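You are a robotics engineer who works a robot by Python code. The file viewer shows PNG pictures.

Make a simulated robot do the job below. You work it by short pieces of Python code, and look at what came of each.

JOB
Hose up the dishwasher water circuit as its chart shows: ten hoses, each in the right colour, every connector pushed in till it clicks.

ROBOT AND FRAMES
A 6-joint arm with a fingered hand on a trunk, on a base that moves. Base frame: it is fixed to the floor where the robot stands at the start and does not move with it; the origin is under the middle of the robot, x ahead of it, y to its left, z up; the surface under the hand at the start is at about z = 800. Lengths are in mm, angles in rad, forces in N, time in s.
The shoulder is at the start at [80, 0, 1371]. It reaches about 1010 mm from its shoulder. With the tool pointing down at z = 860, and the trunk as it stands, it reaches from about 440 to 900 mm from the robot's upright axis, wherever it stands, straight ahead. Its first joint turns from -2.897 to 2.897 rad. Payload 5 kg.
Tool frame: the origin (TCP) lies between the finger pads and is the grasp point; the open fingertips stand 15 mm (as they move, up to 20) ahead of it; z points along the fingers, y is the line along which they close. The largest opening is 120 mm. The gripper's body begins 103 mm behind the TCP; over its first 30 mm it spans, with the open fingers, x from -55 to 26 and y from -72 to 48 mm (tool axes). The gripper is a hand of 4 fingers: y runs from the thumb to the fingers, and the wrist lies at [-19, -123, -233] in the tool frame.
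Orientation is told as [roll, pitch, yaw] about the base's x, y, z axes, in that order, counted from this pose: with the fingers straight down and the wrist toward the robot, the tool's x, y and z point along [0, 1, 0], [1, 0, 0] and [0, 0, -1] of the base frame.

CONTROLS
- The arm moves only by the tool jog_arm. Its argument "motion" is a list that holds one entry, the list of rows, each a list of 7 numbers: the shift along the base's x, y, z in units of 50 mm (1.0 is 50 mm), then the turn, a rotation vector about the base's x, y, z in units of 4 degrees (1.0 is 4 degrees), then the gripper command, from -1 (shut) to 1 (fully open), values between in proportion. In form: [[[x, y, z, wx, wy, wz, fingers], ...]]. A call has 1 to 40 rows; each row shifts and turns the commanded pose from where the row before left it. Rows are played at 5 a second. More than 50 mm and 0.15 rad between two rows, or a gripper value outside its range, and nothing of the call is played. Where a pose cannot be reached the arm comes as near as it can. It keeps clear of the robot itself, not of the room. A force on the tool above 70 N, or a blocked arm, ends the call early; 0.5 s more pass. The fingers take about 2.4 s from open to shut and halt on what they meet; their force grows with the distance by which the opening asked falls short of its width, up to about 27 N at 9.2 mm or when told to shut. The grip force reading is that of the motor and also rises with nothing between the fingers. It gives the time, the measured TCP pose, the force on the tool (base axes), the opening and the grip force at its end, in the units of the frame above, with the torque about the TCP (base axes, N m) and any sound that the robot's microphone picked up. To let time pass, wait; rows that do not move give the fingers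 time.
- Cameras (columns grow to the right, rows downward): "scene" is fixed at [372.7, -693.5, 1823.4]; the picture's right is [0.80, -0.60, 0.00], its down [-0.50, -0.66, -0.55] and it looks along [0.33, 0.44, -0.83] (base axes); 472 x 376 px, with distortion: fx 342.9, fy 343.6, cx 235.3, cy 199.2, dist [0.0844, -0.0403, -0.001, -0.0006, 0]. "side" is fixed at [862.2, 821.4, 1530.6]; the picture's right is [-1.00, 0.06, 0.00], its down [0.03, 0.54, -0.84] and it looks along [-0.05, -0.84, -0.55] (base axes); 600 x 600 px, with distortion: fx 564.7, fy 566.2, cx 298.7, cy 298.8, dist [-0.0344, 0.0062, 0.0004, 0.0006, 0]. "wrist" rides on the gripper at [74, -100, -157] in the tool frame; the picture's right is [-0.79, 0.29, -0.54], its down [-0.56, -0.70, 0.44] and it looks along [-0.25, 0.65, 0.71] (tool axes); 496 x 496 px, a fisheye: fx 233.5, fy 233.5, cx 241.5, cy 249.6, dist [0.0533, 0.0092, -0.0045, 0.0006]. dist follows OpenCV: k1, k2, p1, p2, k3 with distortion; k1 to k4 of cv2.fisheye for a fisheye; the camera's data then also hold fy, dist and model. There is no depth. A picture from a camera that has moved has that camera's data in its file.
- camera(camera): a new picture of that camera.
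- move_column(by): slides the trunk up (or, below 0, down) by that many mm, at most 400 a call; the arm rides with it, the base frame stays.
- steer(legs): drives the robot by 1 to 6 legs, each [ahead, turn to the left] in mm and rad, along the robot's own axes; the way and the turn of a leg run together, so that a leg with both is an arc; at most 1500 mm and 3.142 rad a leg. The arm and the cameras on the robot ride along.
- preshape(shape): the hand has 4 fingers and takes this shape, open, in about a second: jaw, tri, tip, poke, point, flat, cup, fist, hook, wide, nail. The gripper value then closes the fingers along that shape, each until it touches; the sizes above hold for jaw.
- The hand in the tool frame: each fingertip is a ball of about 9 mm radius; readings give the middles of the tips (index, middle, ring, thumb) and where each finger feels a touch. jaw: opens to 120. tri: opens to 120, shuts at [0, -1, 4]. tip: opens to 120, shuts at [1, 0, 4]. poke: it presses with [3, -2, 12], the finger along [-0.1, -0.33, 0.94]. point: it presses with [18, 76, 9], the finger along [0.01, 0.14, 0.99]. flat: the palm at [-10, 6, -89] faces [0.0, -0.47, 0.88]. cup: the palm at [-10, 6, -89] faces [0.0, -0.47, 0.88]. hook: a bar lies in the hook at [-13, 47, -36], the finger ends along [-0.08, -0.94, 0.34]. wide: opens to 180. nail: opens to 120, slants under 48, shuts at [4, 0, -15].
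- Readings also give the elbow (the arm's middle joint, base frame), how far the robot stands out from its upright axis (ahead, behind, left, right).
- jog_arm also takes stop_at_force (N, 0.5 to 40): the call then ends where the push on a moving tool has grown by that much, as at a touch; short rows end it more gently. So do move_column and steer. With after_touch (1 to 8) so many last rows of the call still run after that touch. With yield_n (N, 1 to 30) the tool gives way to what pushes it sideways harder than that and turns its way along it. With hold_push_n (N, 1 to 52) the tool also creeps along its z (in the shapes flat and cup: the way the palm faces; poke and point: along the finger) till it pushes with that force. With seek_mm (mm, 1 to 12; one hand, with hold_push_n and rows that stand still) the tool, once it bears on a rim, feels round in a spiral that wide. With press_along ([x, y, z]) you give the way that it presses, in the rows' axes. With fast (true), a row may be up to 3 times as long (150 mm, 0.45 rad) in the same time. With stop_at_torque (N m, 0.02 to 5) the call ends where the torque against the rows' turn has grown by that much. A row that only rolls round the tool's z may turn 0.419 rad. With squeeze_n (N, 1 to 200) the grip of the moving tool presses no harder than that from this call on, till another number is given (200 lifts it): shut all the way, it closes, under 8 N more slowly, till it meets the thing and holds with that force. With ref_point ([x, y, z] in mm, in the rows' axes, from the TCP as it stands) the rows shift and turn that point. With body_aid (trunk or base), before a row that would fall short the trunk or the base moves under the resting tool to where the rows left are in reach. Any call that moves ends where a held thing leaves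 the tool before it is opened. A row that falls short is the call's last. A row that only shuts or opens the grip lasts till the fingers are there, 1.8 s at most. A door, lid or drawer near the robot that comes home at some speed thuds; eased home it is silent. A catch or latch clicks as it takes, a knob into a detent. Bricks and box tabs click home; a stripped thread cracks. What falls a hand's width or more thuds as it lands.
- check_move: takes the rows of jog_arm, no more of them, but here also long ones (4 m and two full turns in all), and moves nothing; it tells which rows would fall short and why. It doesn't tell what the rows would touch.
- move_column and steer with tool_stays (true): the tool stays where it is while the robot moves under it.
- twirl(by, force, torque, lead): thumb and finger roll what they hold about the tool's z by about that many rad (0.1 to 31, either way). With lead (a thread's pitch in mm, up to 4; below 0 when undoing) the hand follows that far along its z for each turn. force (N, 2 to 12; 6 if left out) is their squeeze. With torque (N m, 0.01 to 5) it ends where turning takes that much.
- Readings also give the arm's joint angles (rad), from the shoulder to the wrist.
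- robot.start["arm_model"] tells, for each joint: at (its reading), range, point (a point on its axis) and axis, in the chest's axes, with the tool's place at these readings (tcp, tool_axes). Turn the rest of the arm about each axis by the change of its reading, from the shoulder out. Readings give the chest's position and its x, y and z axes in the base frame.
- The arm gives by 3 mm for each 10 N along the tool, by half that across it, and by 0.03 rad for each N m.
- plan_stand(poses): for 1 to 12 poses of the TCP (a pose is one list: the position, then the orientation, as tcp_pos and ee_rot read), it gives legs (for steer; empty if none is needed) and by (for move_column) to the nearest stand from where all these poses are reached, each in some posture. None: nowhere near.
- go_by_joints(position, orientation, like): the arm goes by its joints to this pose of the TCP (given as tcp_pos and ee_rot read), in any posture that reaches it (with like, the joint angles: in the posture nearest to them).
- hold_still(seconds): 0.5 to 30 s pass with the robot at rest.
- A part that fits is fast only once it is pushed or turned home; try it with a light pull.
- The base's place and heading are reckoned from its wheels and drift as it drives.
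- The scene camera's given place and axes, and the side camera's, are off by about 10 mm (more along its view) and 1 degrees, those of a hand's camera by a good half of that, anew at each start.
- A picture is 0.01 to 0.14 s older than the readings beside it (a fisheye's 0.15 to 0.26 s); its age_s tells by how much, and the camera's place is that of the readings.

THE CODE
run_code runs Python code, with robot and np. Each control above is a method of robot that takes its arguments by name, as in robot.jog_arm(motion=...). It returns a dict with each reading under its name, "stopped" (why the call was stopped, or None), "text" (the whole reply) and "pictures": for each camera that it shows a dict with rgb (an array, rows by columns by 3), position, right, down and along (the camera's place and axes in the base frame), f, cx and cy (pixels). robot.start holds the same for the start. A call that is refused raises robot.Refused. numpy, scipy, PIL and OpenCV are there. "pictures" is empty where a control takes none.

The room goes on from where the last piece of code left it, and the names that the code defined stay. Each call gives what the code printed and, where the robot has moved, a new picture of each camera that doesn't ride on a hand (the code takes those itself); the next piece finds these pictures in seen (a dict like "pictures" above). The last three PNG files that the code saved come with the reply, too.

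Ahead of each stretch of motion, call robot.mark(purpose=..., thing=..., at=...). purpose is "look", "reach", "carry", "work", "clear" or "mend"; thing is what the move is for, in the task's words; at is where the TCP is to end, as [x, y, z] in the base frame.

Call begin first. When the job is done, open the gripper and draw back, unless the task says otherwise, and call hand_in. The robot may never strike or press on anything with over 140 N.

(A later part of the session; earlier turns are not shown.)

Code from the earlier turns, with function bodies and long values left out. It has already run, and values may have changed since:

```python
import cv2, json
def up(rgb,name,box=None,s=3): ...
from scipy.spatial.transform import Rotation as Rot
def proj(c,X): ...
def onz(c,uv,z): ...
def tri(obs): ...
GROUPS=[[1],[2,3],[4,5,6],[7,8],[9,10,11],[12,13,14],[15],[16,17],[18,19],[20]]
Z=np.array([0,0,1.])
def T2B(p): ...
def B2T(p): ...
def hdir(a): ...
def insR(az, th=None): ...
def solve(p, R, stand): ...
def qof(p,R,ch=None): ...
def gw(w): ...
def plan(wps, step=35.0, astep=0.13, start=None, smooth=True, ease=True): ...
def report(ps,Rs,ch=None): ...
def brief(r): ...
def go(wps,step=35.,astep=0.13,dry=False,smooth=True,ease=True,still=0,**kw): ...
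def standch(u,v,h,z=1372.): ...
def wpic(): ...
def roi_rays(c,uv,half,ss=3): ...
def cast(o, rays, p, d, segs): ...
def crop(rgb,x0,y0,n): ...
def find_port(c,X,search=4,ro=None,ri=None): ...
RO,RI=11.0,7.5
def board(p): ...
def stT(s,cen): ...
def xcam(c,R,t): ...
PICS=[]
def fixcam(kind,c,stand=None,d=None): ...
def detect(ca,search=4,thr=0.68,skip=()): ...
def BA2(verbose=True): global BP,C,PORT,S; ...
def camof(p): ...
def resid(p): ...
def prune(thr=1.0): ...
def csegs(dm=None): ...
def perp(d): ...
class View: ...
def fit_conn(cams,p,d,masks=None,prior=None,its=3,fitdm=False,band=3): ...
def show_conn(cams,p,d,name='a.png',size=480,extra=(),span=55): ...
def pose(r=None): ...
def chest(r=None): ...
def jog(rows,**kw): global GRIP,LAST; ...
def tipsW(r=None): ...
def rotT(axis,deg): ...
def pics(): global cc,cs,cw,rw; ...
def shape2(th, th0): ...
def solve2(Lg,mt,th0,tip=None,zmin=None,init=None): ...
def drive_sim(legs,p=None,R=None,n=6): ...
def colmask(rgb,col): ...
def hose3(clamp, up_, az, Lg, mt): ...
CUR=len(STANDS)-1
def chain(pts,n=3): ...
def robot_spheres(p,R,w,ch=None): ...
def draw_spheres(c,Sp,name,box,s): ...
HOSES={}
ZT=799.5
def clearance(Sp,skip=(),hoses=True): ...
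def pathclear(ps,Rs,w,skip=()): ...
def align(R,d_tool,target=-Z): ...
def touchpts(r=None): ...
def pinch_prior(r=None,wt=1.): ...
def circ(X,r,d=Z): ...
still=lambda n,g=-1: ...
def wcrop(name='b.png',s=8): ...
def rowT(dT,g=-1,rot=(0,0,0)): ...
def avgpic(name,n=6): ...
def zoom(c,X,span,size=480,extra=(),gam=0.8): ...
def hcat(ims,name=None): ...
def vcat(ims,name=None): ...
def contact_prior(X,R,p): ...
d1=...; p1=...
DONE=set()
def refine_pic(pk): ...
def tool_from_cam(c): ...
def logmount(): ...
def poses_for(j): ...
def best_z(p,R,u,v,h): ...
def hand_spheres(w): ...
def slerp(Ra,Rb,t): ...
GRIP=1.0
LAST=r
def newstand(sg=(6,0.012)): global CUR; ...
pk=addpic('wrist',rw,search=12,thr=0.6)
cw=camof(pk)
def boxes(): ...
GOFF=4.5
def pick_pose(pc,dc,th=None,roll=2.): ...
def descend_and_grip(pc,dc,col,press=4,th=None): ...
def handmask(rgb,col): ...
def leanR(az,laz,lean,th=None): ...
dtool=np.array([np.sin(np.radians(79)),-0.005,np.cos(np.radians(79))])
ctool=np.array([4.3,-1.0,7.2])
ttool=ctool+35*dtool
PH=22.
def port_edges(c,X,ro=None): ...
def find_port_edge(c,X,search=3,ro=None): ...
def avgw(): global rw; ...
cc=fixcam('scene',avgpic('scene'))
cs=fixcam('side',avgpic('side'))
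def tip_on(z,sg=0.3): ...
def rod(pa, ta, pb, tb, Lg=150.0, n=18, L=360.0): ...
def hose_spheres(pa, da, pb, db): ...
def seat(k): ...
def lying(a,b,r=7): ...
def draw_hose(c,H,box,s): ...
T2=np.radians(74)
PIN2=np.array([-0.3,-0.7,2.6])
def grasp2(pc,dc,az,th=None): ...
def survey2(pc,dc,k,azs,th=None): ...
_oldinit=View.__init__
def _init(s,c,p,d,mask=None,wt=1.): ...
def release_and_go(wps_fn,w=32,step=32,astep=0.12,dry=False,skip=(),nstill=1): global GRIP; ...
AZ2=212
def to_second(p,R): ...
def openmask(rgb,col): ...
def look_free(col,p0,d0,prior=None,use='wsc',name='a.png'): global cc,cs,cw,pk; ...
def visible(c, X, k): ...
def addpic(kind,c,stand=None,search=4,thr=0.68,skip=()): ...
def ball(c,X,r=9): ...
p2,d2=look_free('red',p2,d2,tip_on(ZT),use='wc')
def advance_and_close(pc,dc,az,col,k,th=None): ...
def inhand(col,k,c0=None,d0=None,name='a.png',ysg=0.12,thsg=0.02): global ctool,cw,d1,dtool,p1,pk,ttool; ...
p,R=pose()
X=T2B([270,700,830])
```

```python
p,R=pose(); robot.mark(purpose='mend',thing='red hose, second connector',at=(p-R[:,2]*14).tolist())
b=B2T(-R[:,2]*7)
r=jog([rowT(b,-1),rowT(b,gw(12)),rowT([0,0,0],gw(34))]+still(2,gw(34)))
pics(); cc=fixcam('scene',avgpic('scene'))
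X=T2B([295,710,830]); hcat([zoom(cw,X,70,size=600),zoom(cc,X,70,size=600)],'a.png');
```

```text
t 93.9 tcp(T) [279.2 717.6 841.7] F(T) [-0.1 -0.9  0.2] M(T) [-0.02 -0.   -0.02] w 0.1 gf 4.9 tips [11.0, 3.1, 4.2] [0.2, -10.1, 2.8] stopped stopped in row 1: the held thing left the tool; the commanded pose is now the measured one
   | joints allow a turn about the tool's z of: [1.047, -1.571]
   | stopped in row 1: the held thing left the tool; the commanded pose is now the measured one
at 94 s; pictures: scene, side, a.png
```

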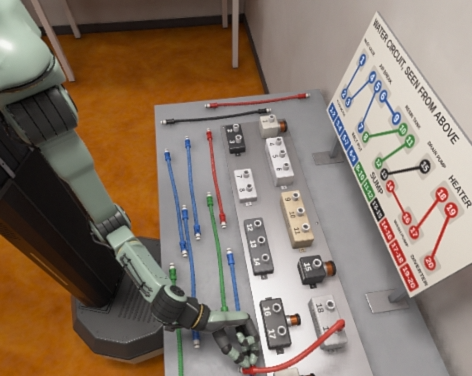

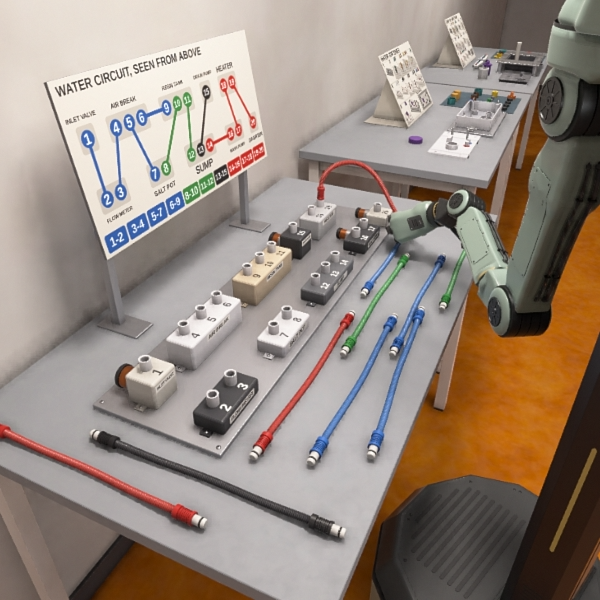

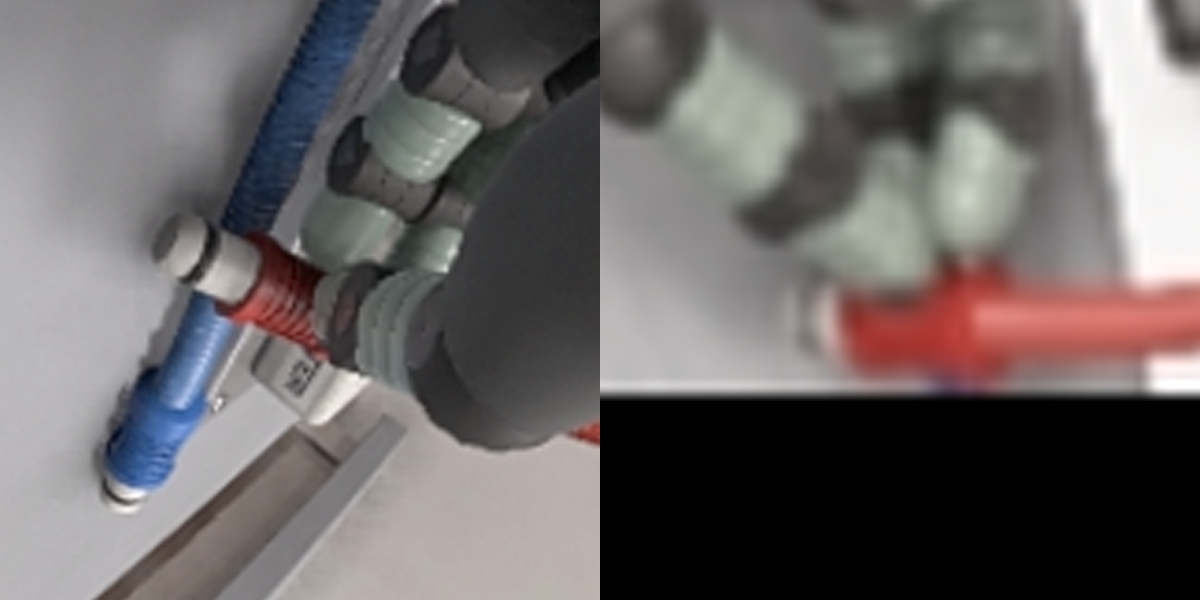

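```python
b=B2T(-R[:,2]*10)
r=jog([rowT(b,gw(3)),rowT(b,gw(14)),rowT([0,0,0],gw(34))]+still(2,gw(34)))
pics(); cc=fixcam('scene',avgpic('scene'))
X=T2B([295,710,830]); hcat([zoom(cw,X,70,size=600),zoom(cc,X,70,size=600)],'a.png');
```

```text
t 96.2 tcp(T) [263.2 707.5 849. ] F(T) [ 0.5 -0.2  0.4] M(T) [ 0.01 -0.    0.  ] w 34.1 gf 0.1 tips [11.6, 25.3, 4.0] [-1.0, -26.9, 2.2] stopped None
   | mean force: [0.24, -0.23, -0.26]
   | joints allow a turn about the tool's z of: [1.047, -1.571]
at 96 s; pictures: scene, side, a.png
```

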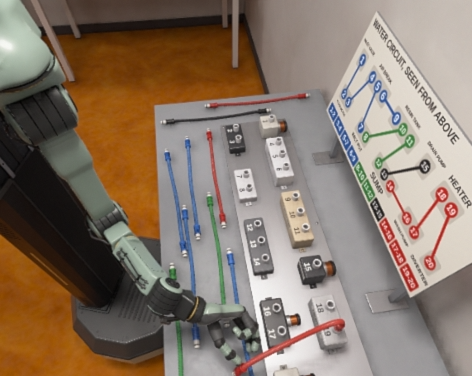

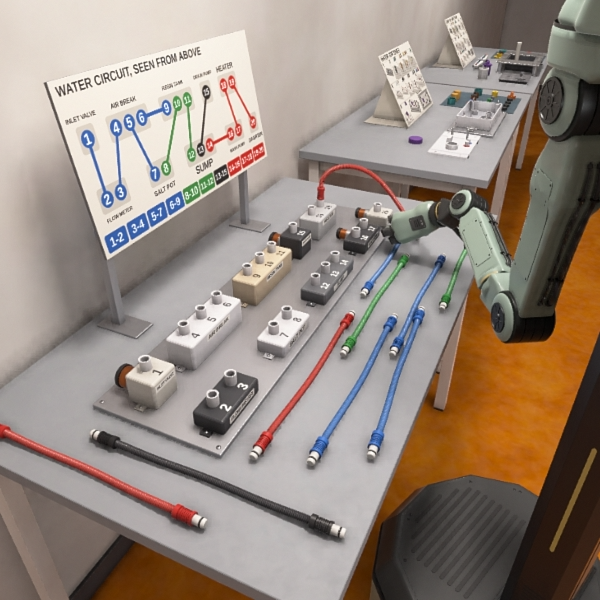

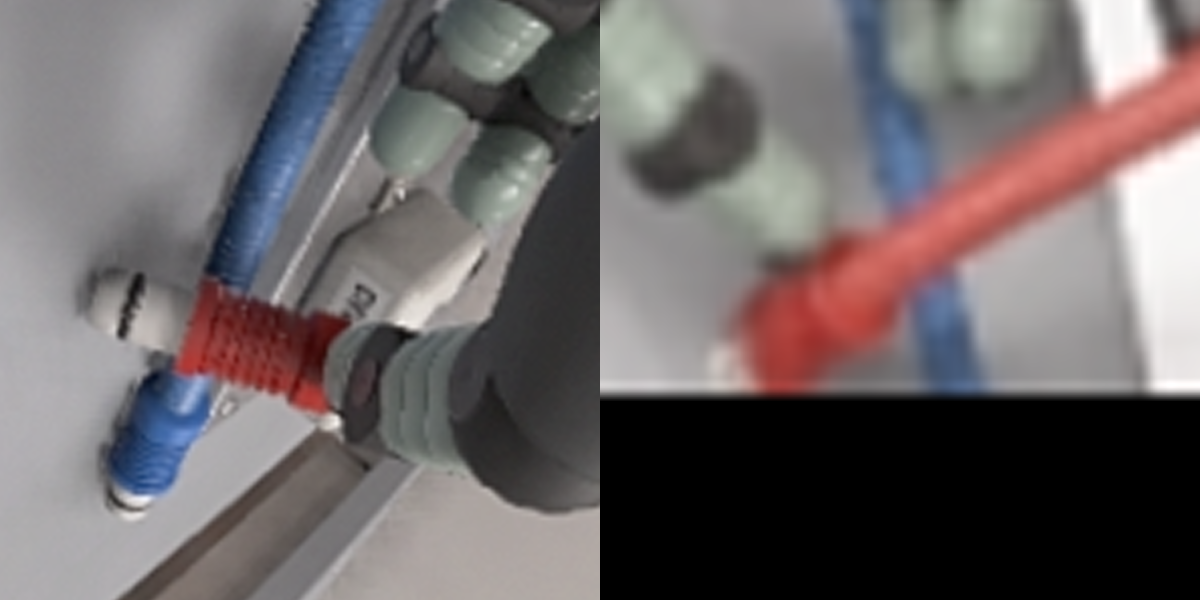

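```python
def unzoom(c,X,span,size,px):
    dist=np.linalg.norm(X-c['position']); uv=proj(c,X)[0]; s=size/(2*span*c['f']/dist); return uv+(np.array(px,float)-size/2+0.5)/s
tipw=unzoom(cw,X,70,600,(95,295)); tp0=onz(cw,tipw,ZT+3.5)[0]; print('tip',B2T(tp0))
colw=unzoom(cw,X,70,600,(345,372)); colc=unzoom(cc,X,70,600,(262,285)); Xc,e=tri([(cw,colw),(cc,colc)]); print('collar',B2T(Xc),e)
d0=(tp0-Xc)/np.linalg.norm(tp0-Xc)
p2,d2=look_free('red',tp0-35*d0,d0,tip_on(ZT,0.15),use='wc'); PICS.pop()
HOSES['cur']=hose_spheres(seat(19),-Z,p2,d2)
T2=np.radians(78); PIN2=np.array([-0.3,-0.7,-1.0])
survey2(p2,d2,20,(200,212,225,240))
```

```text
tip [299.671 671.014 803.   ]
collar [295.146 700.592 849.813] [ 0.202 -0.19  -0.405  0.611]
ports [] conn [297.7 690.8 832.8] [ 0.174 -0.454 -0.874] in tool [ 16.1 -25.2  29.3] [ 0.943 -0.148  0.299] vis-read [-0.6 -0.5  0.2]
200 grasp [(-8.6, 'B4', 6), (-1.9, 'G1', 45)] [ 0.6 -0.1  1.9  0.4 -0.7 -2.3] | plug [(12.3, 'port17', 45), (19.5, 'G1', 52)] [ 0.6  0.2  1.6  0.8 -0.5 -2.2]
212 grasp [(-2.9, 'B4', 0), (4.7, 'G1', 45)] [ 0.7 -0.   1.9  0.6 -1.  -2.5] | plug [(18.1, 'port17', 45), (21.7, 'blk20', 0)] [ 0.7  0.2  1.5  1.1 -0.7 -2.6]
225 grasp [(-0.5, 'B4', 0), (6.2, 'table', 0)] [ 0.8  0.1  1.8  0.8 -1.3 -2.7] | plug [(21.7, 'blk20', 0), (21.7, 'sol20', 0)] [ 0.8  0.3  1.4  1.3 -1.  -2.8]
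240 grasp [(3.7, 'B4', 0), (7.5, 'table', 0)] [ 0.9  0.2  1.6  0.9 -1.6 -2.8] | plug [(21.7, 'blk20', 0), (22.3, 'sol20', 0)] [ 0.8  0.5  1.1  1.4 -1.3 -2.9]
at 96 s; pictures: a.png
```

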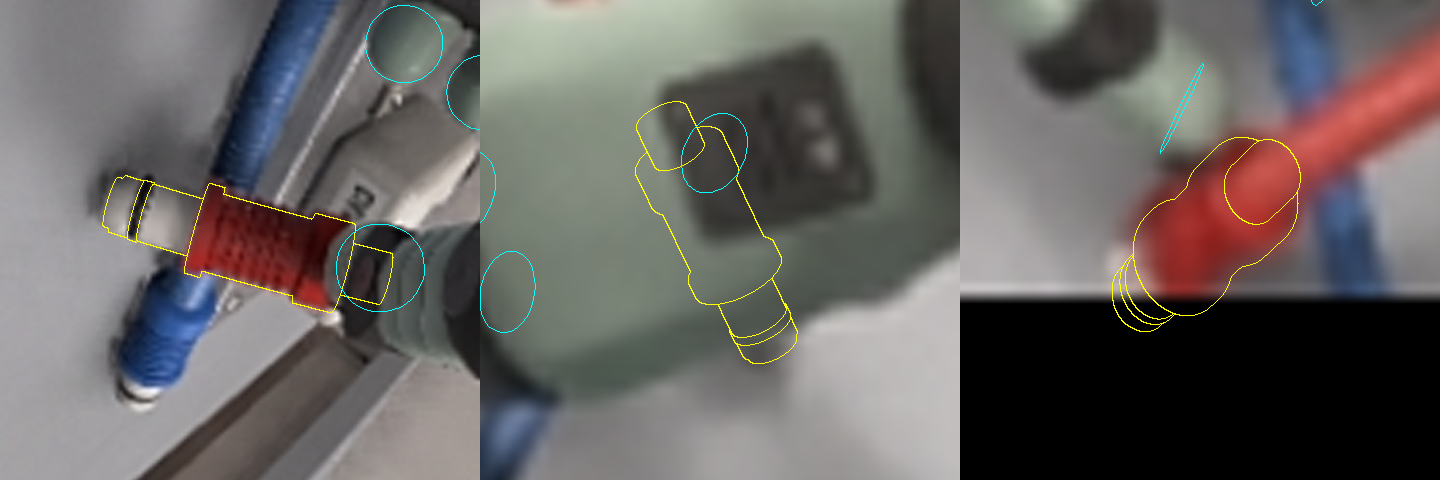

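```python
cc=fixcam('scene',avgpic('scene'))
print(B2T(tri([(cw,tipw),(cc,unzoom(cc,X,70,600,(128,362)))])[0]))
def _init(s,c,p,d,mask=None,wt=1.):
    _oldinit(s,c,p,d,mask,wt); s.I=s.I**2; s.I=s.I*(0.7/np.percentile(s.I.mean(2),75)); s.I=np.minimum(s.I,1)
    s.wt=1.0 if c['model']=='fisheye' else 2.5
    s.sig=0.6 if c['model']=='fisheye' else 0.75
View.__init__=_init
def _frac(s,p,d,dm=None):
    lab=np.zeros(len(s.rays),int); sub=getattr(s,'sub',slice(None))
    lab[sub]=cast(s.c['position'],s.rays[sub],p,d,csegs(dm))[0]; lab=lab.reshape(s.n*s.ss,-1)
    return np.stack([cv2.GaussianBlur(cv2.resize((lab==k).astype(np.float32),(s.n,s.n),interpolation=cv2.INTER_AREA),(0,0),s.sig) for k in range(6)],-1)
View.frac=_frac
def fit_conn(cams,p,d,masks=None,prior=None,its=3,fitdm=False,band=3):
    p=np.array(p,float); d=np.array(d,float); d/=np.linalg.norm(d)
    masks=masks or [None]*len(cams)
    for it in range(its):
        vs=[View(c,p,d,m) for c,m in zip(cams,masks)]; W_=[v.wt for v in vs]
        for v in vs: v.wt=1; v.setup(p,d,None,band=band if it==0 else 2)
        a,b=perp(d)
        def un(x):
            dd=d+(a*x[3]+b*x[4])/25; return p+x[:3],dd/np.linalg.norm(dd)
        def f(x):
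            P_,D_=un(x); r=[v.res(P_,D_)/0.08 for v in vs]
            r=[w_*np.sign(e)*np.sqrt(2*np.log1p(e*e/2)) for e,w_ in zip(r,W_)]
            if prior: r.append(np.atleast_1d(prior(P_,D_)))
            return np.concatenate(r)
        n=5; x=np.zeros(n); r0=f(x)
        for k in range(7):
            J=np.stack([(f(x+h)-f(x-h))/0.7 for h in np.eye(n)*0.35],1)
            dx=-np.linalg.solve(J.T@J+0.5*np.eye(n),J.T@r0); best=None
            for al in (3,1.7,1,0.4):
                r1=f(x+al*dx)
                if r1@r1<r0@r0 and (best is None or r1@r1<best[0]): best=(r1@r1,al,r1)
            if best is None: break
            x=x+best[1]*dx; r0=best[2]
            if np.abs(best[1]*dx).max()<0.04: break
        p,d=un(x)
    return p,d
p2,d2=fit_conn([cw,cc],tp0-35*d0,d0,masks=[openmask(cw['rgb'],'red'),None],prior=tip_on(ZT,0.3),its=4); print(B2T(p2),B2T(d2),B2T(p2+35*d2))
show_conn([cw,cc],p2,d2,'a.png',size=600);
```

```text
[299.195 671.094 803.161]
[297.37  690.814 832.689] [ 0.132 -0.503 -0.854] [301.975 673.214 802.789]
at 96 s; pictures: a.png
```

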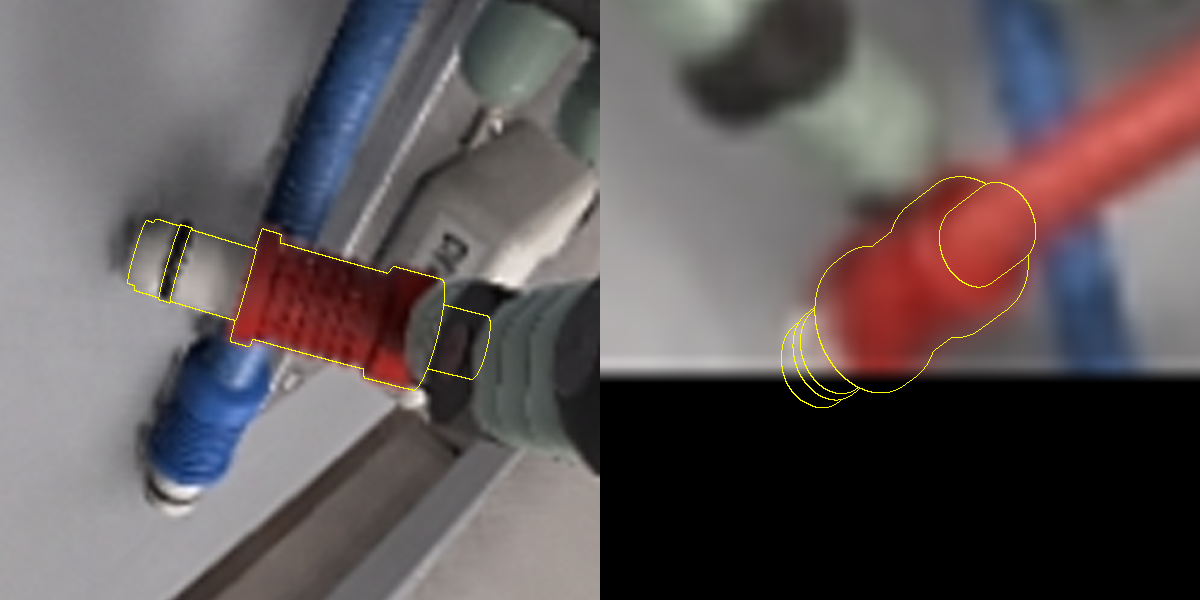

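```python
p2=p2-T2B([1,1,0]); AZ2=228; T2=np.radians(77)
tg,Rg,Ri2=grasp2(p2,d2,AZ2); p,R=pose(); HOSES['cur']=hose_spheres(seat(19),-Z,p2,d2)
wps=[(p-R[:,2]*5-R[:,1]*6,slerp(R,Rg,0.25),None),(tg-Rg[:,2]*31,Rg,gw(32))]
rows,ps,Rs=plan(wps,10,0.08); print(pathclear(ps,Rs,34))
robot.mark(purpose='mend',thing='red hose, second connector',at=tg.tolist())
r=go(wps,step=10,astep=0.08,still=2)
p2,d2=look_free('red',p2,d2,tip_on(ZT),use='wc')
```

```text
[(4.3, 'cur', 'sph20', 'row0'), (8.1, 'B4', 'sph0', 'row0'), (20.3, 'table', 'sph0', 'row5'), (22.0, 'G1', 'sph6', 'row3')]
6 rows; qmin [ 0.71 -0.02  1.89  0.62 -1.46 -2.55] qmax [ 0.85  0.1   1.95  0.72 -1.1  -2.32] max dq 0.09
t 98.1 tcp(T) [274.3 677.9 849.6] F(T) [-0.4  0.1  0. ] M(T) [ 0.03  0.01 -0.02] w 33.6 gf 0.1 tips [11.6, 25.3, 4.0] [-0.5, -25.8, 2.8] stopped None
   | mean force: [-0.21, 0.49, -0.25]
   | joints allow a turn about the tool's z of: [1.92, -0.873]
   err(T) [ 0.   1.7 -0.5] rot [-0.002 -0.004  0.001] q [0.846, 0.093, 0.0, 1.89, 0.728, -1.454, -2.56]
ports [] conn [296.8 690.6 833. ] [ 0.132 -0.493 -0.86 ] in tool [ 2.2 -0.6 30.6] [0.973 0.005 0.229] vis-read [ 0.7 -2.1 -0.8]
at 98 s; pictures: scene, side, a.png
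```

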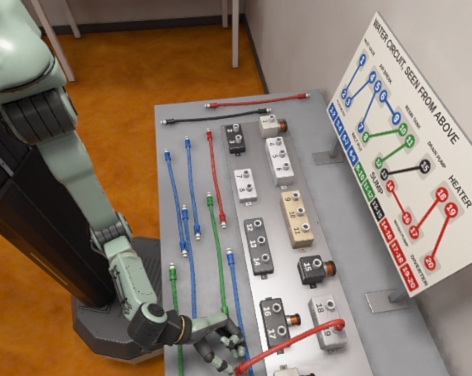

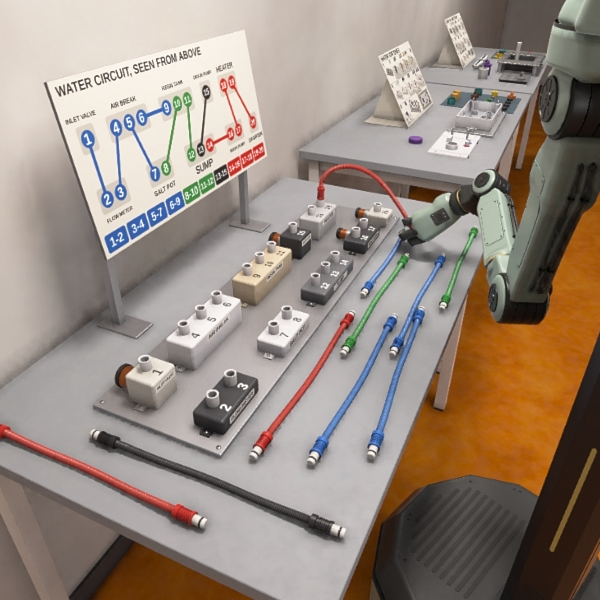

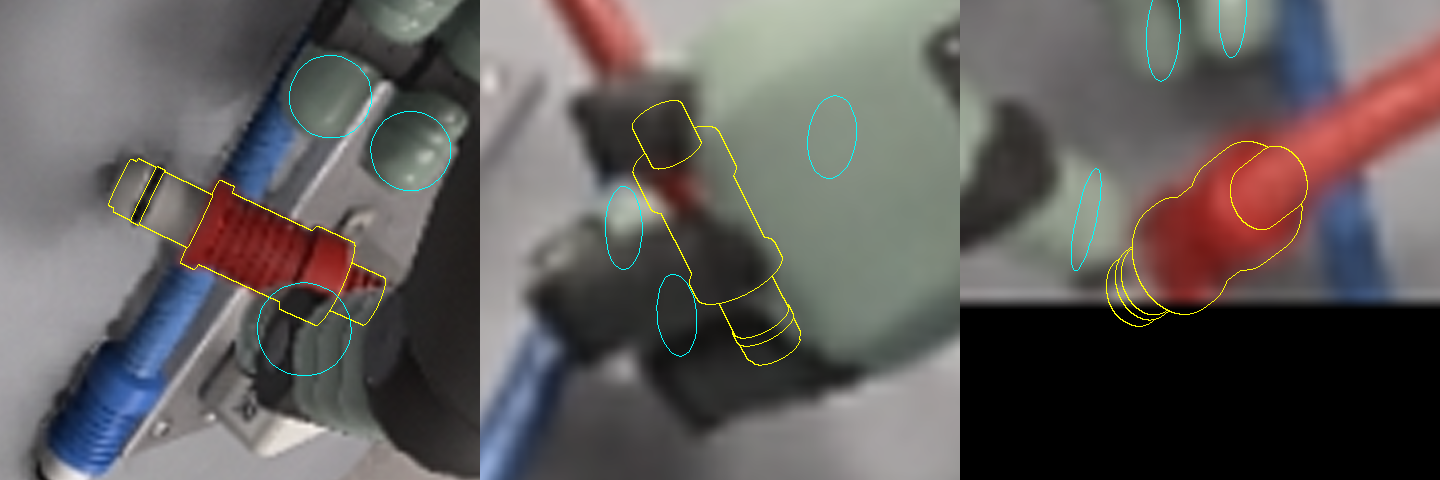

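```python
def advance(pc,dc,az,th=None):
    Rw,pw=tool_from_cam(cw); tg,Rg,Ri=grasp2(pc,dc,az,th); dl=B2T(tg-pw); rot=Rot.from_matrix(Rg@Rw.T).as_rotvec(); print('delta',dl,rot)
    ax=B2T(Rg[:,2]); lat=dl-ax*(dl@ax); al=ax*(dl@ax); g=GRIP
    return jog([rowT(lat*0.7+al*0.3,g,rot*0.7),rowT(lat*0.3+al*0.4,g,rot*0.3),rowT(al*0.3,g),rowT([0,0,0],g)])
r=advance(p2,d2,AZ2)
p3,d3=look_free('red',p2,d2,lambda P_,D_:np.r_[tip_on(ZT)(P_,D_),(P_-p2)/0.5],use='wc')
```

```text
delta [ 21.386  17.695 -12.928] [-0.003 -0.006 -0.001]
t 99.1 tcp(T) [293.4 693.9 836.2] F(T) [-0.2 -0.   0.8] M(T) [-0.    0.01  0.02] w 33.6 gf 0.0 tips [11.6, 25.3, 4.0] [-0.5, -25.8, 2.8] stopped None
   | joints allow a turn about the tool's z of: [1.92, -0.873]
ports [] conn [295.4 691.3 833. ] [ 0.121 -0.53  -0.839] in tool [ 3.  -1.6  2.2] [ 0.981 -0.018  0.191] vis-read [-0.5 -0.9 -0.6]
at 99 s; pictures: scene, side, a.png
```

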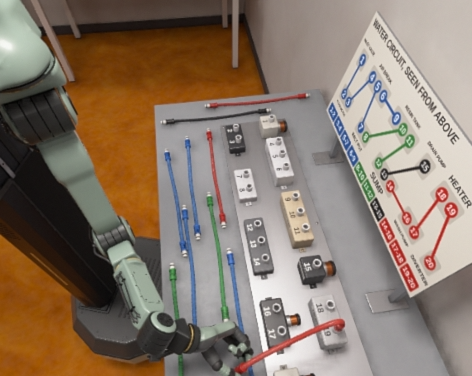

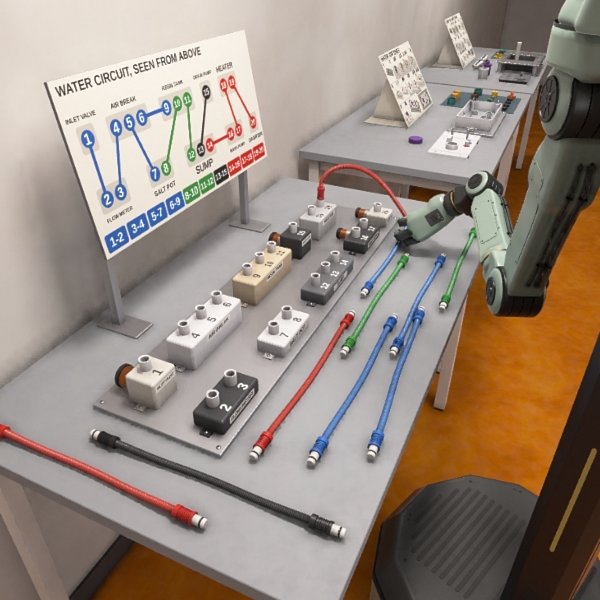

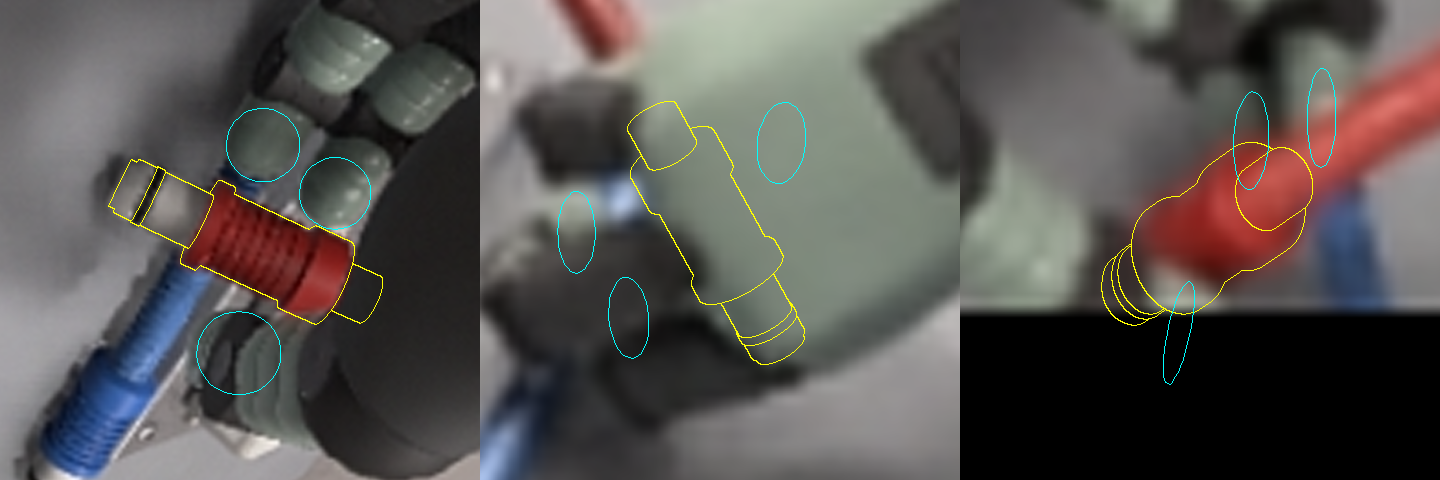

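```python
p,R=pose()
r=jog([rowT(B2T(R@np.array([-1.0,-0.8,2.6])),gw(28))]+still(3,-1)); print(r['fingertips'])
d0=np.array([0.979,-0.01,0.2]); pw,Rw=inhand('red',20,[4,-1.0,0.5],d0)
```

```text
t 100.9 tcp(T) [295.5 695.7 837.4] F(T) [-0.3 -0.6 -0.1] M(T) [-0.    0.02  0.01] w 14.2 gf 27.1 tips [10.5, 16.1, 5.0] [0.4, -13.9, 3.1] stopped None
   | mean force: [0.08, 0.16, -0.19]
   | touch: [[11.4, 10.0, 2.1], [-9.7, 8.0, 1.3], -, [0.8, -7.4, 0.6]]
   | joints allow a turn about the tool's z of: [1.92, -0.873]
[[10.5, 16.1, 5.0], [-11.3, 13.4, 3.6], [-33.4, -8.4, -72.0], [0.4, -13.9, 3.1]]
ports seen [] y0 -0.2 in tool [ 5.6  0.2 -2.6] [0.949 0.011 0.315] theta 71.6 tip-port [ -44.6 -138.2  -64.4] d [ 0.19  -0.428 -0.883] tcp vis-read [ 1.3 -0.1 -2. ]
at 101 s; pictures: scene, side, a.png
```

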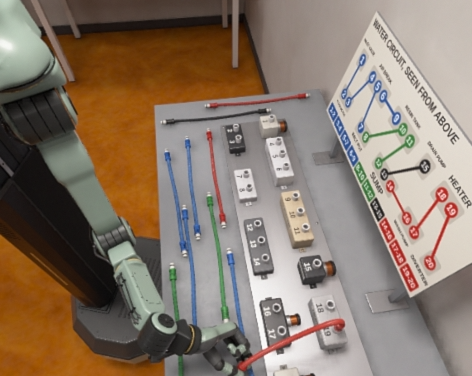

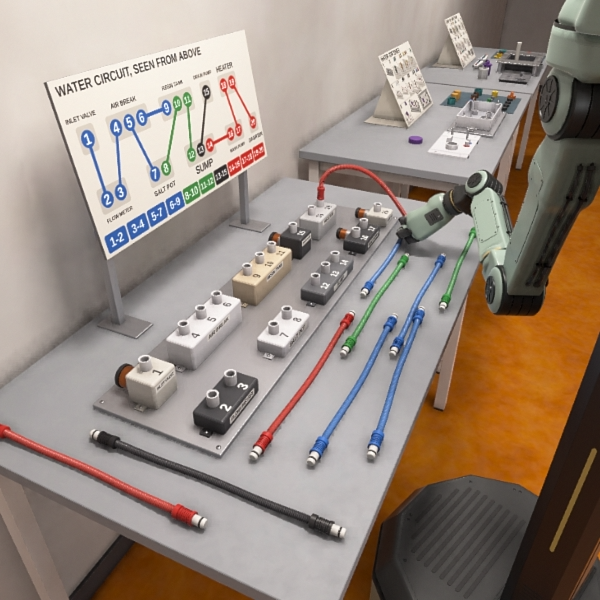

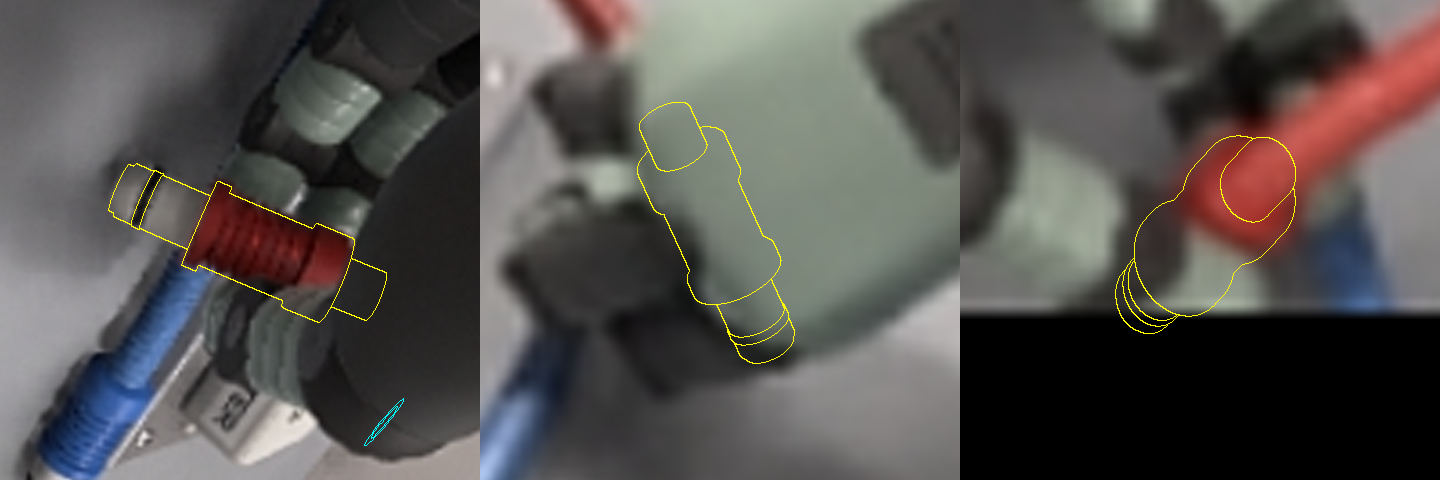

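```python
def axis_from_touch(r=None):
    r=r or LAST; tp=touchpts(r); out=[]
    if not tp: return None
    for i,rad in ((0,9.0),(1,10.4),(3,9.0)):
        if tp[i] is None: continue
        n=np.array(tp[i])-np.array(r['fingertips'][i]); n[0]*=0.3; n/=np.linalg.norm(n); out.append((np.array(tp[i])+rad*n,2. if i==3 else 1.))
    return sum(a*w for a,w in out)/sum(w for a,w in out)
def inhand(col,k,c0=None,d0=None,name='a.png',ysg=0.15,thsg=0.02,use='w'):
    global cw,p1,d1,ctool,dtool,ttool,pk
    pics(); pk=addpic('wrist',rw,thr=0.62,skip={k}); refine_pic(pk)
    cw=camof(pk); p,R=pose(); c0=ctool if c0 is None else np.array(c0,float); d0=dtool if d0 is None else np.array(d0,float)
    Rw,pw=tool_from_cam(cw); at=axis_from_touch(); y0=c0[1]
    if at is not None: y0=0.5*y0+0.5*at[1]
    def pri(P_,D_):
        c=Rw.T@(P_-pw); return np.r_[(c[1]-y0)/ysg,(c-c0)/3,(Rw.T@D_-d0)/thsg]
    cams=[c for c,n in ((cw,'w'),(cs,'s'),(cc,'c')) if n in use]
    p1,d1=fit_conn(cams,pw+Rw@c0,Rw@d0,masks=[handmask(cw['rgb'],col) if c is cw else None for c in cams],prior=pri,its=4)
    ctool=Rw.T@(p1-pw); dtool=Rw.T@d1; ttool=ctool+35*dtool
    print('ports seen',list(pk['obs']),'touch axis',None if at is None else at.round(1),'in tool',ctool.round(1),dtool,'theta',np.degrees(np.arctan2(dtool[0],dtool[2])).round(1),'tip-port',B2T(p1+35*d1-PORT[k]).round(1),'d',B2T(d1),'vis-read',B2T(pw-p).round(1))
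    show_conn([cw,cs,cc],p1-0*d1,d1,name,span=62,extra=[circ(PORT[k],RO),circ(PORT[k],RI),circ(PORT[k]-Z*PH,RO)])
    return pw,Rw
ctool=np.array([5.4,0.6,-2.0]); ttool=ctool+35*dtool
def carry2(k,az,dry=False,h=16):
    p,R=pose(); Ri=align(insR(az,T2),dtool); pre=PORT[k]+Z*h-Ri@ttool
    wps=[(p+Z*30+(pre-p)*np.array([.08,.08,0]),slerp(R,Ri,0.25),-1),(np.r_[(p*0.45+pre*0.55)[:2],pre[2]+6],slerp(R,Ri,0.8),-1),(pre,Ri,-1)]
    rows,ps,Rs=plan(wps,18,0.08); tipS=np.array([np.r_[a+b@ttool,7] for a,b in zip(ps,Rs)])
    print(pathclear(ps,Rs,14,skip=('cur',)),'tip',clearance(tipS[2:],skip=('cur',))[:2],'seated',clearance(robot_spheres(pre-Z*(h+20),Ri,14),skip=('cur','port%d'%k))[:2])
    if dry: report(ps,Rs); return
    robot.mark(purpose='carry',thing='hose connector to port %d'%k,at=(pre-Z*(h+20)).tolist())
    return go(wps,step=18,astep=0.08,still=2)
r=carry2(20,225); print(r['fingertips'])
pw,Rw=inhand('red',20); logmount(); wcrop()
```

```text
[(11.6, 'B4', 'sph0', 'row0'), (22.0, 'table', 'sph0', 'row0'), (35.5, 'port20', 'sph0', 'row10'), (35.8, 'G1', 'sph8', 'row0')] tip [(9.0, 'port20', 8), (26.3, 'B4', 0)] seated [(21.3, 'blk20', 0), (22.2, 'sol20', 0)]
11 rows; qmin [ 0.76  0.16  1.5   0.76 -1.41 -2.56] qmax [ 0.85  0.35  1.8   1.12 -1.12 -2.43] max dq 0.07
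t 103.7 tcp(T) [351.9 817.4 921.4] F(T) [ 0.2 -0.9 -0.4] M(T) [ 0.02 -0.01  0.01] w 13.3 gf 27.5 tips [10.2, 16.2, 3.7] [-0.6, -15.0, 3.2] stopped None
   | mean force: [-0.12, -0.15, -0.3]
   | touch: [[9.6, 9.3, 2.3], [-11.3, 8.8, 1.6], -, [-1.7, -8.3, -0.1]]
   | joints allow a turn about the tool's z of: [1.571, -1.222]
   err(T) [3.  1.3 0.2] rot [ 0.002 -0.001 -0.001] q [0.757, 0.356, 0.0, 1.487, 1.119, -1.112, -2.494]
[[10.2, 16.2, 3.7], [-11.9, 14.3, 4.2], [-33.3, -5.4, -78.1], [-0.6, -15.0, 3.2]]
ports seen [16, 20] touch axis [-1.5 -0.1 -2.6] in tool [ 5.   0.1 -2.6] [ 0.964 -0.004  0.265] theta 74.6 tip-port [ 0.7 -0.4 16.4] d [-0.024 -0.044 -0.999] vis-read [-1.6  0.5 -0.4]
mount [  74.112 -100.463 -157.384   -0.001   -0.001    0.002] 9
at 104 s; pictures: scene, side, a.png, b.png
```

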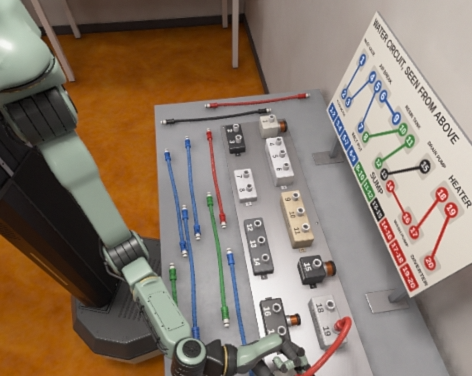

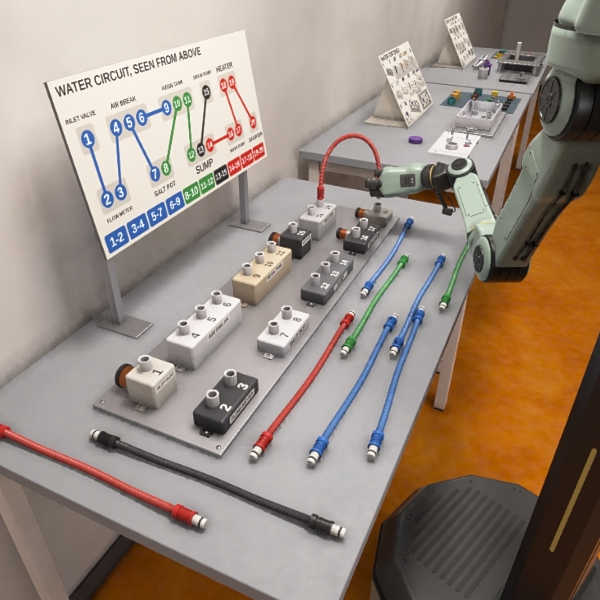

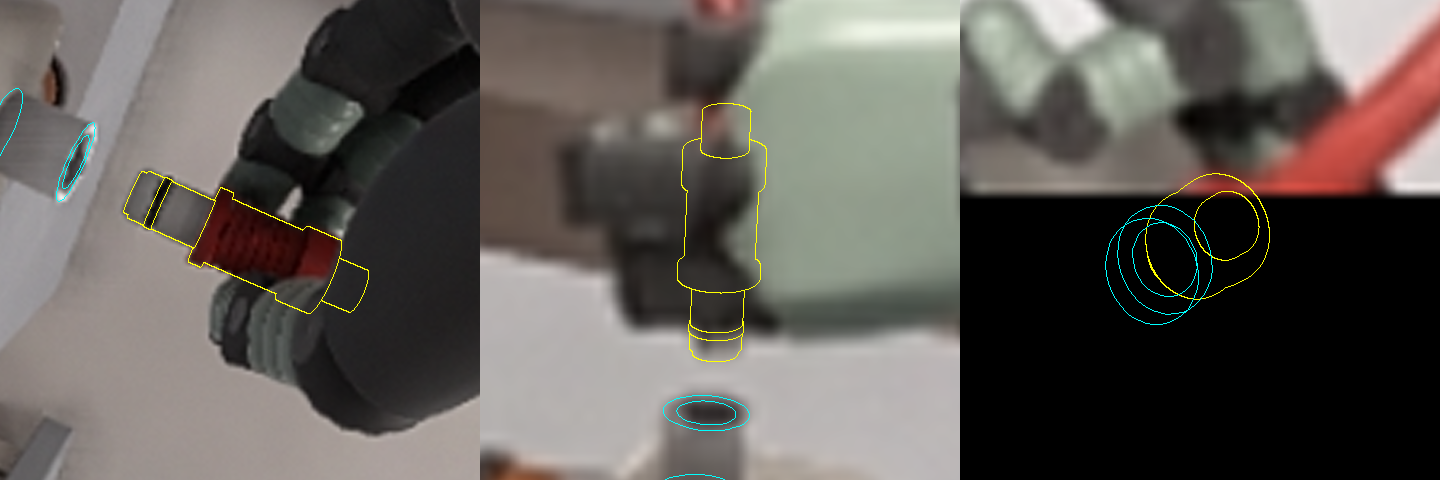

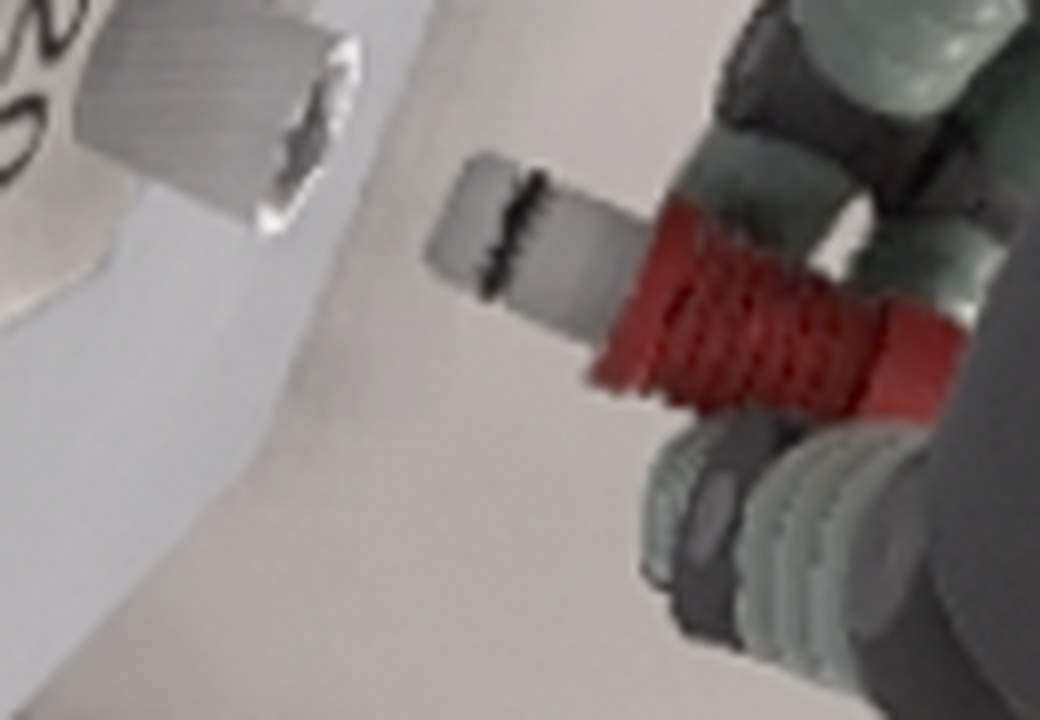

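```python
def push_home(k):
    pa=pose()[0]
    r=jog([rowT([0,0,-2.8])]*8,stop_at_force=25); print('push moved',B2T(pose()[0]-pa).round(1))
    if 'snap' not in r['text'] and 'click' not in r['text']:
        print('NO SNAP'); pics(); wcrop(); return False
    pb=pose()[0]; up_=0.75*max(r['ft_force'][2],0)+7.5
    r=jog([rowT([0,0,up_/3])]*3+still(2)); rise=pose()[0][2]-pb[2]; print('pull rose',round(rise,1))
    pics(); wcrop()
    ok=r['ft_force'][2]<-7 and rise<5
    if ok: DONE.add(k)
    print('HELD' if ok else 'NOT HELD'); return ok
def plug(k,bias=(0,0)):
    off=B2T(p1+35*d1-PORT[k]); off[:2]+=bias; h=off[2]; pa=pose()[0]
    robot.mark(purpose='work',thing='hose connector into port %d'%k,at=(pa-Z*(h+20)).tolist())
    a=min(4,max(0,(h-3)/2)); n=int(np.ceil((h-2*a+14)/4))
    rows=[rowT([-off[0]*0.7,-off[1]*0.7,-a]),rowT([-off[0]*0.3,-off[1]*0.3,-a])]+[rowT([0,0,-(h-2*a+14)/n])]*n
    r=jog(rows,stop_at_force=5); mv=B2T(pose()[0]-pa); depth=-mv[2]-h; print('moved',mv.round(1),'depth',round(depth,1))
    if depth<4 or r['gripper_width']<8:
        print('AT RIM'); pics(); wcrop(); return False
    return push_home(k)
plug(20)
```

```text
t 105.8 tcp(T) [348.5 818.4 891.6] F(T) [-0.4  0.1  3.1] M(T) [ 0.05  0.01 -0.01] w 13.1 gf 27.0 tips [10.2, 16.2, 3.7] [-0.6, -15.0, 3.2] stopped None
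   | touch: [[9.7, 10.3, 2.1], [-11.4, 9.4, 1.1], -, [-0.4, -7.9, -0.1]]
   | joints allow a turn about the tool's z of: [1.571, -1.222]
moved [ -3.5   1.  -29.8] depth 13.4
t 107.8 tcp(T) [349.7 820.3 881.8] F(T) [-0.9  2.7 23.3] M(T) [ 0.14  0.2  -0.03] w 12.7 gf 27.4 tips [8.8, 14.7, 3.8] [-4.2, -12.9, 2.3] stopped None
   | touch: [[12.2, 10.0, 1.7], [-8.9, 10.2, -0.4], -, [-2.8, -8.2, -2.1]]
   | joints allow a turn about the tool's z of: [1.396, -1.222]
   | heard: snap
push moved [ 1.3  1.9 -9.8]
t 109.0 tcp(T) [352.8 818.1 889.1] F(T) [  1.5  -1.1 -12.2] M(T) [ 0.04  0.02 -0.01] w 10.2 gf 26.9 tips [11.2, 16.5, 3.3] [1.6, -9.1, 1.0] stopped None
   | mean force: [-1.48, -1.51, -10.41]
   | touch: [[11.7, 10.8, 1.8], [-8.3, 10.5, -3.6], -, [2.8, -6.8, -4.5]]
   | joints allow a turn about the tool's z of: [1.571, -1.222]
pull rose 7.3
NOT HELD
at 109 s; pictures: scene, side, b.png
```

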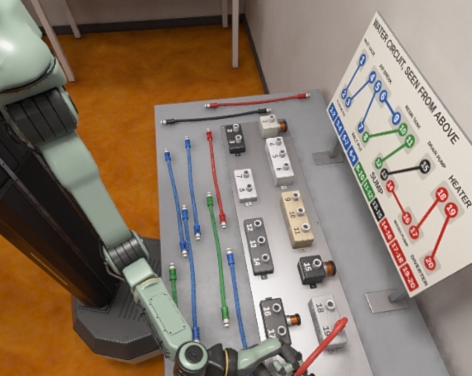

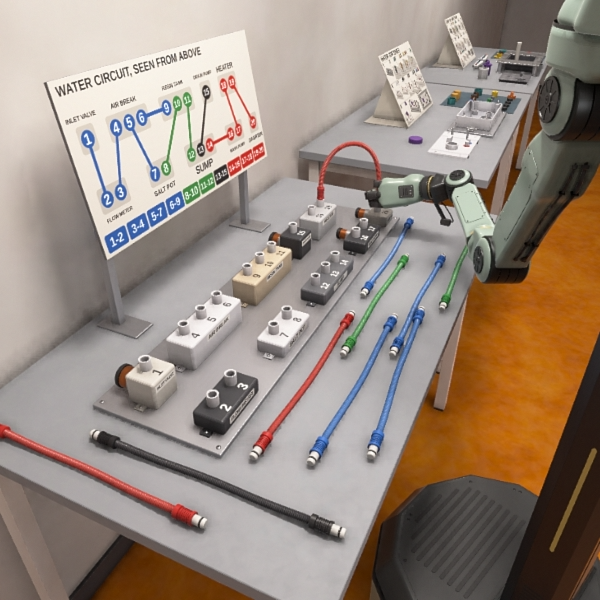

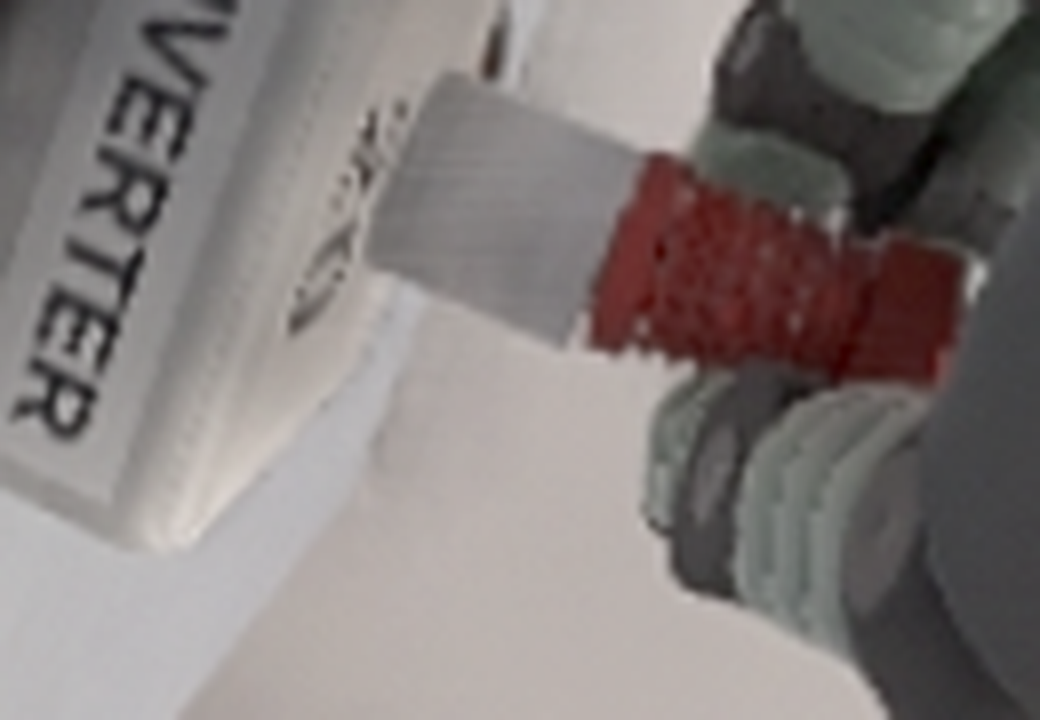

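```python
DONE.add(20); HOSES.pop('cur'); HOSES['a19']=hose_spheres(seat(19),-Z,seat(20),-Z)
def push_home(k,depth):
    pa=pose()[0]; F0=max(LAST['ft_force'][2],0); L=max(20-depth,0)+11.5-0.7*F0; n=int(np.ceil(L/3))
    r=jog([rowT([0,0,-L/n])]*n,stop_at_force=25); print('push moved',B2T(pose()[0]-pa).round(1))
    snapped=lambda r:'snap' in r['text'] or 'click' in r['text']
    if not snapped(r) and r['stopped'] is None and r['ft_force'][2]<22:
        r=jog([rowT([0,0,-3])]*2,stop_at_force=15); print('push moved',B2T(pose()[0]-pa).round(1))
    if not snapped(r):
        print('NO SNAP'); pics(); wcrop(); return False
    return pull_check(k)
def pull_check(k):
    r=LAST; pb=pose()[0]; up_=0.75*max(r['ft_force'][2],0)+7
    r=jog([rowT([0,0,up_/3])]*3+still(2)); rise=pose()[0][2]-pb[2]; print('pull rose',round(rise,1))
    pics(); wcrop()
    ok=r['ft_force'][2]<-7 and rise<7.5
    if ok: DONE.add(k)
    print('HELD' if ok else 'NOT HELD'); return ok
def plug(k,bias=(0,0)):
    off=B2T(p1+35*d1-PORT[k]); off[:2]+=bias; h=off[2]; pa=pose()[0]
    robot.mark(purpose='work',thing='hose connector into port %d'%k,at=(pa-Z*(h+20)).tolist())
    a=min(4,max(0,(h-3)/2)); n=int(np.ceil((h-2*a+12)/4))
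    rows=[rowT([-off[0]*0.7,-off[1]*0.7,-a]),rowT([-off[0]*0.3,-off[1]*0.3,-a])]+[rowT([0,0,-(h-2*a+12)/n])]*n
    r=jog(rows,stop_at_force=5); mv=B2T(pose()[0]-pa); depth=-mv[2]-h; print('moved',mv.round(1),'depth',round(depth,1))
    if depth<4 or r['gripper_width']<8:
        print('AT RIM'); pics(); wcrop(); return False
    return push_home(k,depth)
def flat(z=None,sg=0.1): return lambda P_,D_: np.r_[(P_[2]-((ZT+10.6) if z is None else z))/sg,D_[2]/0.003]
def find_lying(uv,az,use='sc',name='a.png'):
    global cs,cc
    cs=fixcam('side',avgpic('side',3)); cc=fixcam('scene',avgpic('scene',3)); cams=[c for c,n in ((cs,'s'),(cc,'c')) if n in use]
    p_,d_=fit_conn(cams,T2B([uv[0],uv[1],ZT+10.6]),hdir(az),prior=flat(),its=4); print('lying at',B2T(p_).round(1),B2T(d_))
    show_conn([cs,cc],p_,d_,name,size=360); return p_,d_
pf,df=find_lying((-562,706),180)
tg,Rp=pick_pose(pf,df)
def to_pick(p,R):
    back=p-R[:,2]*40+Z*12; pre=tg+Z*22
    return [(back,R,None),(T2B([180,700,945]),slerp(R,Rp,0.2),None),(T2B([-200,720,950]),slerp(R,Rp,0.6),None),(pre+T2B([25,0,40]),slerp(R,Rp,0.97),gw(30)),(pre,Rp,gw(30))]
release_and_go(to_pick,w=34,step=45,astep=0.13,dry=True)
rows,ps,Rs=plan(to_pick(*pose()),45,0.13); print(robot.check_move(motion=[rows.tolist()])['text'])
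```

```text
lying at [-558.7  706.6  810.8] [-1.     0.01  -0.005]
23 rows; qmin [-1.29 -0.29  1.53 -0.49 -1.75 -2.51] qmax [ 0.83  0.31  2.65  1.13 -1.12  0.91] max dq 0.22
[(6.3, 'a19', 'sph0', 'row0'), (14.5, 'R1', 'sph20', 'row22'), (20.5, 'board', 'sph10', 'row22'), (21.4, 'blk2', 'sph13', 'row22')]
would fall short: row 10, 11, 12, 13, 14, 15, 16, 17, 18, 19, 20, 21, 22, 23 (row 10: joint 3 at its end (1 is at the shoulder); short by 24.0 mm and 0.035 rad; another posture of the arm reaches the last pose; with body_aid the robot looks for a place from which the rows are in reach)
fingertips at the last pose, as now bent (base frame): [[912.0, 160.0, 839.0], [897.0, 144.0, 835.0], [862.0, 120.0, 911.0], [885.0, 163.0, 839.0]]
at 109 s; pictures: scene, side, a.png
```

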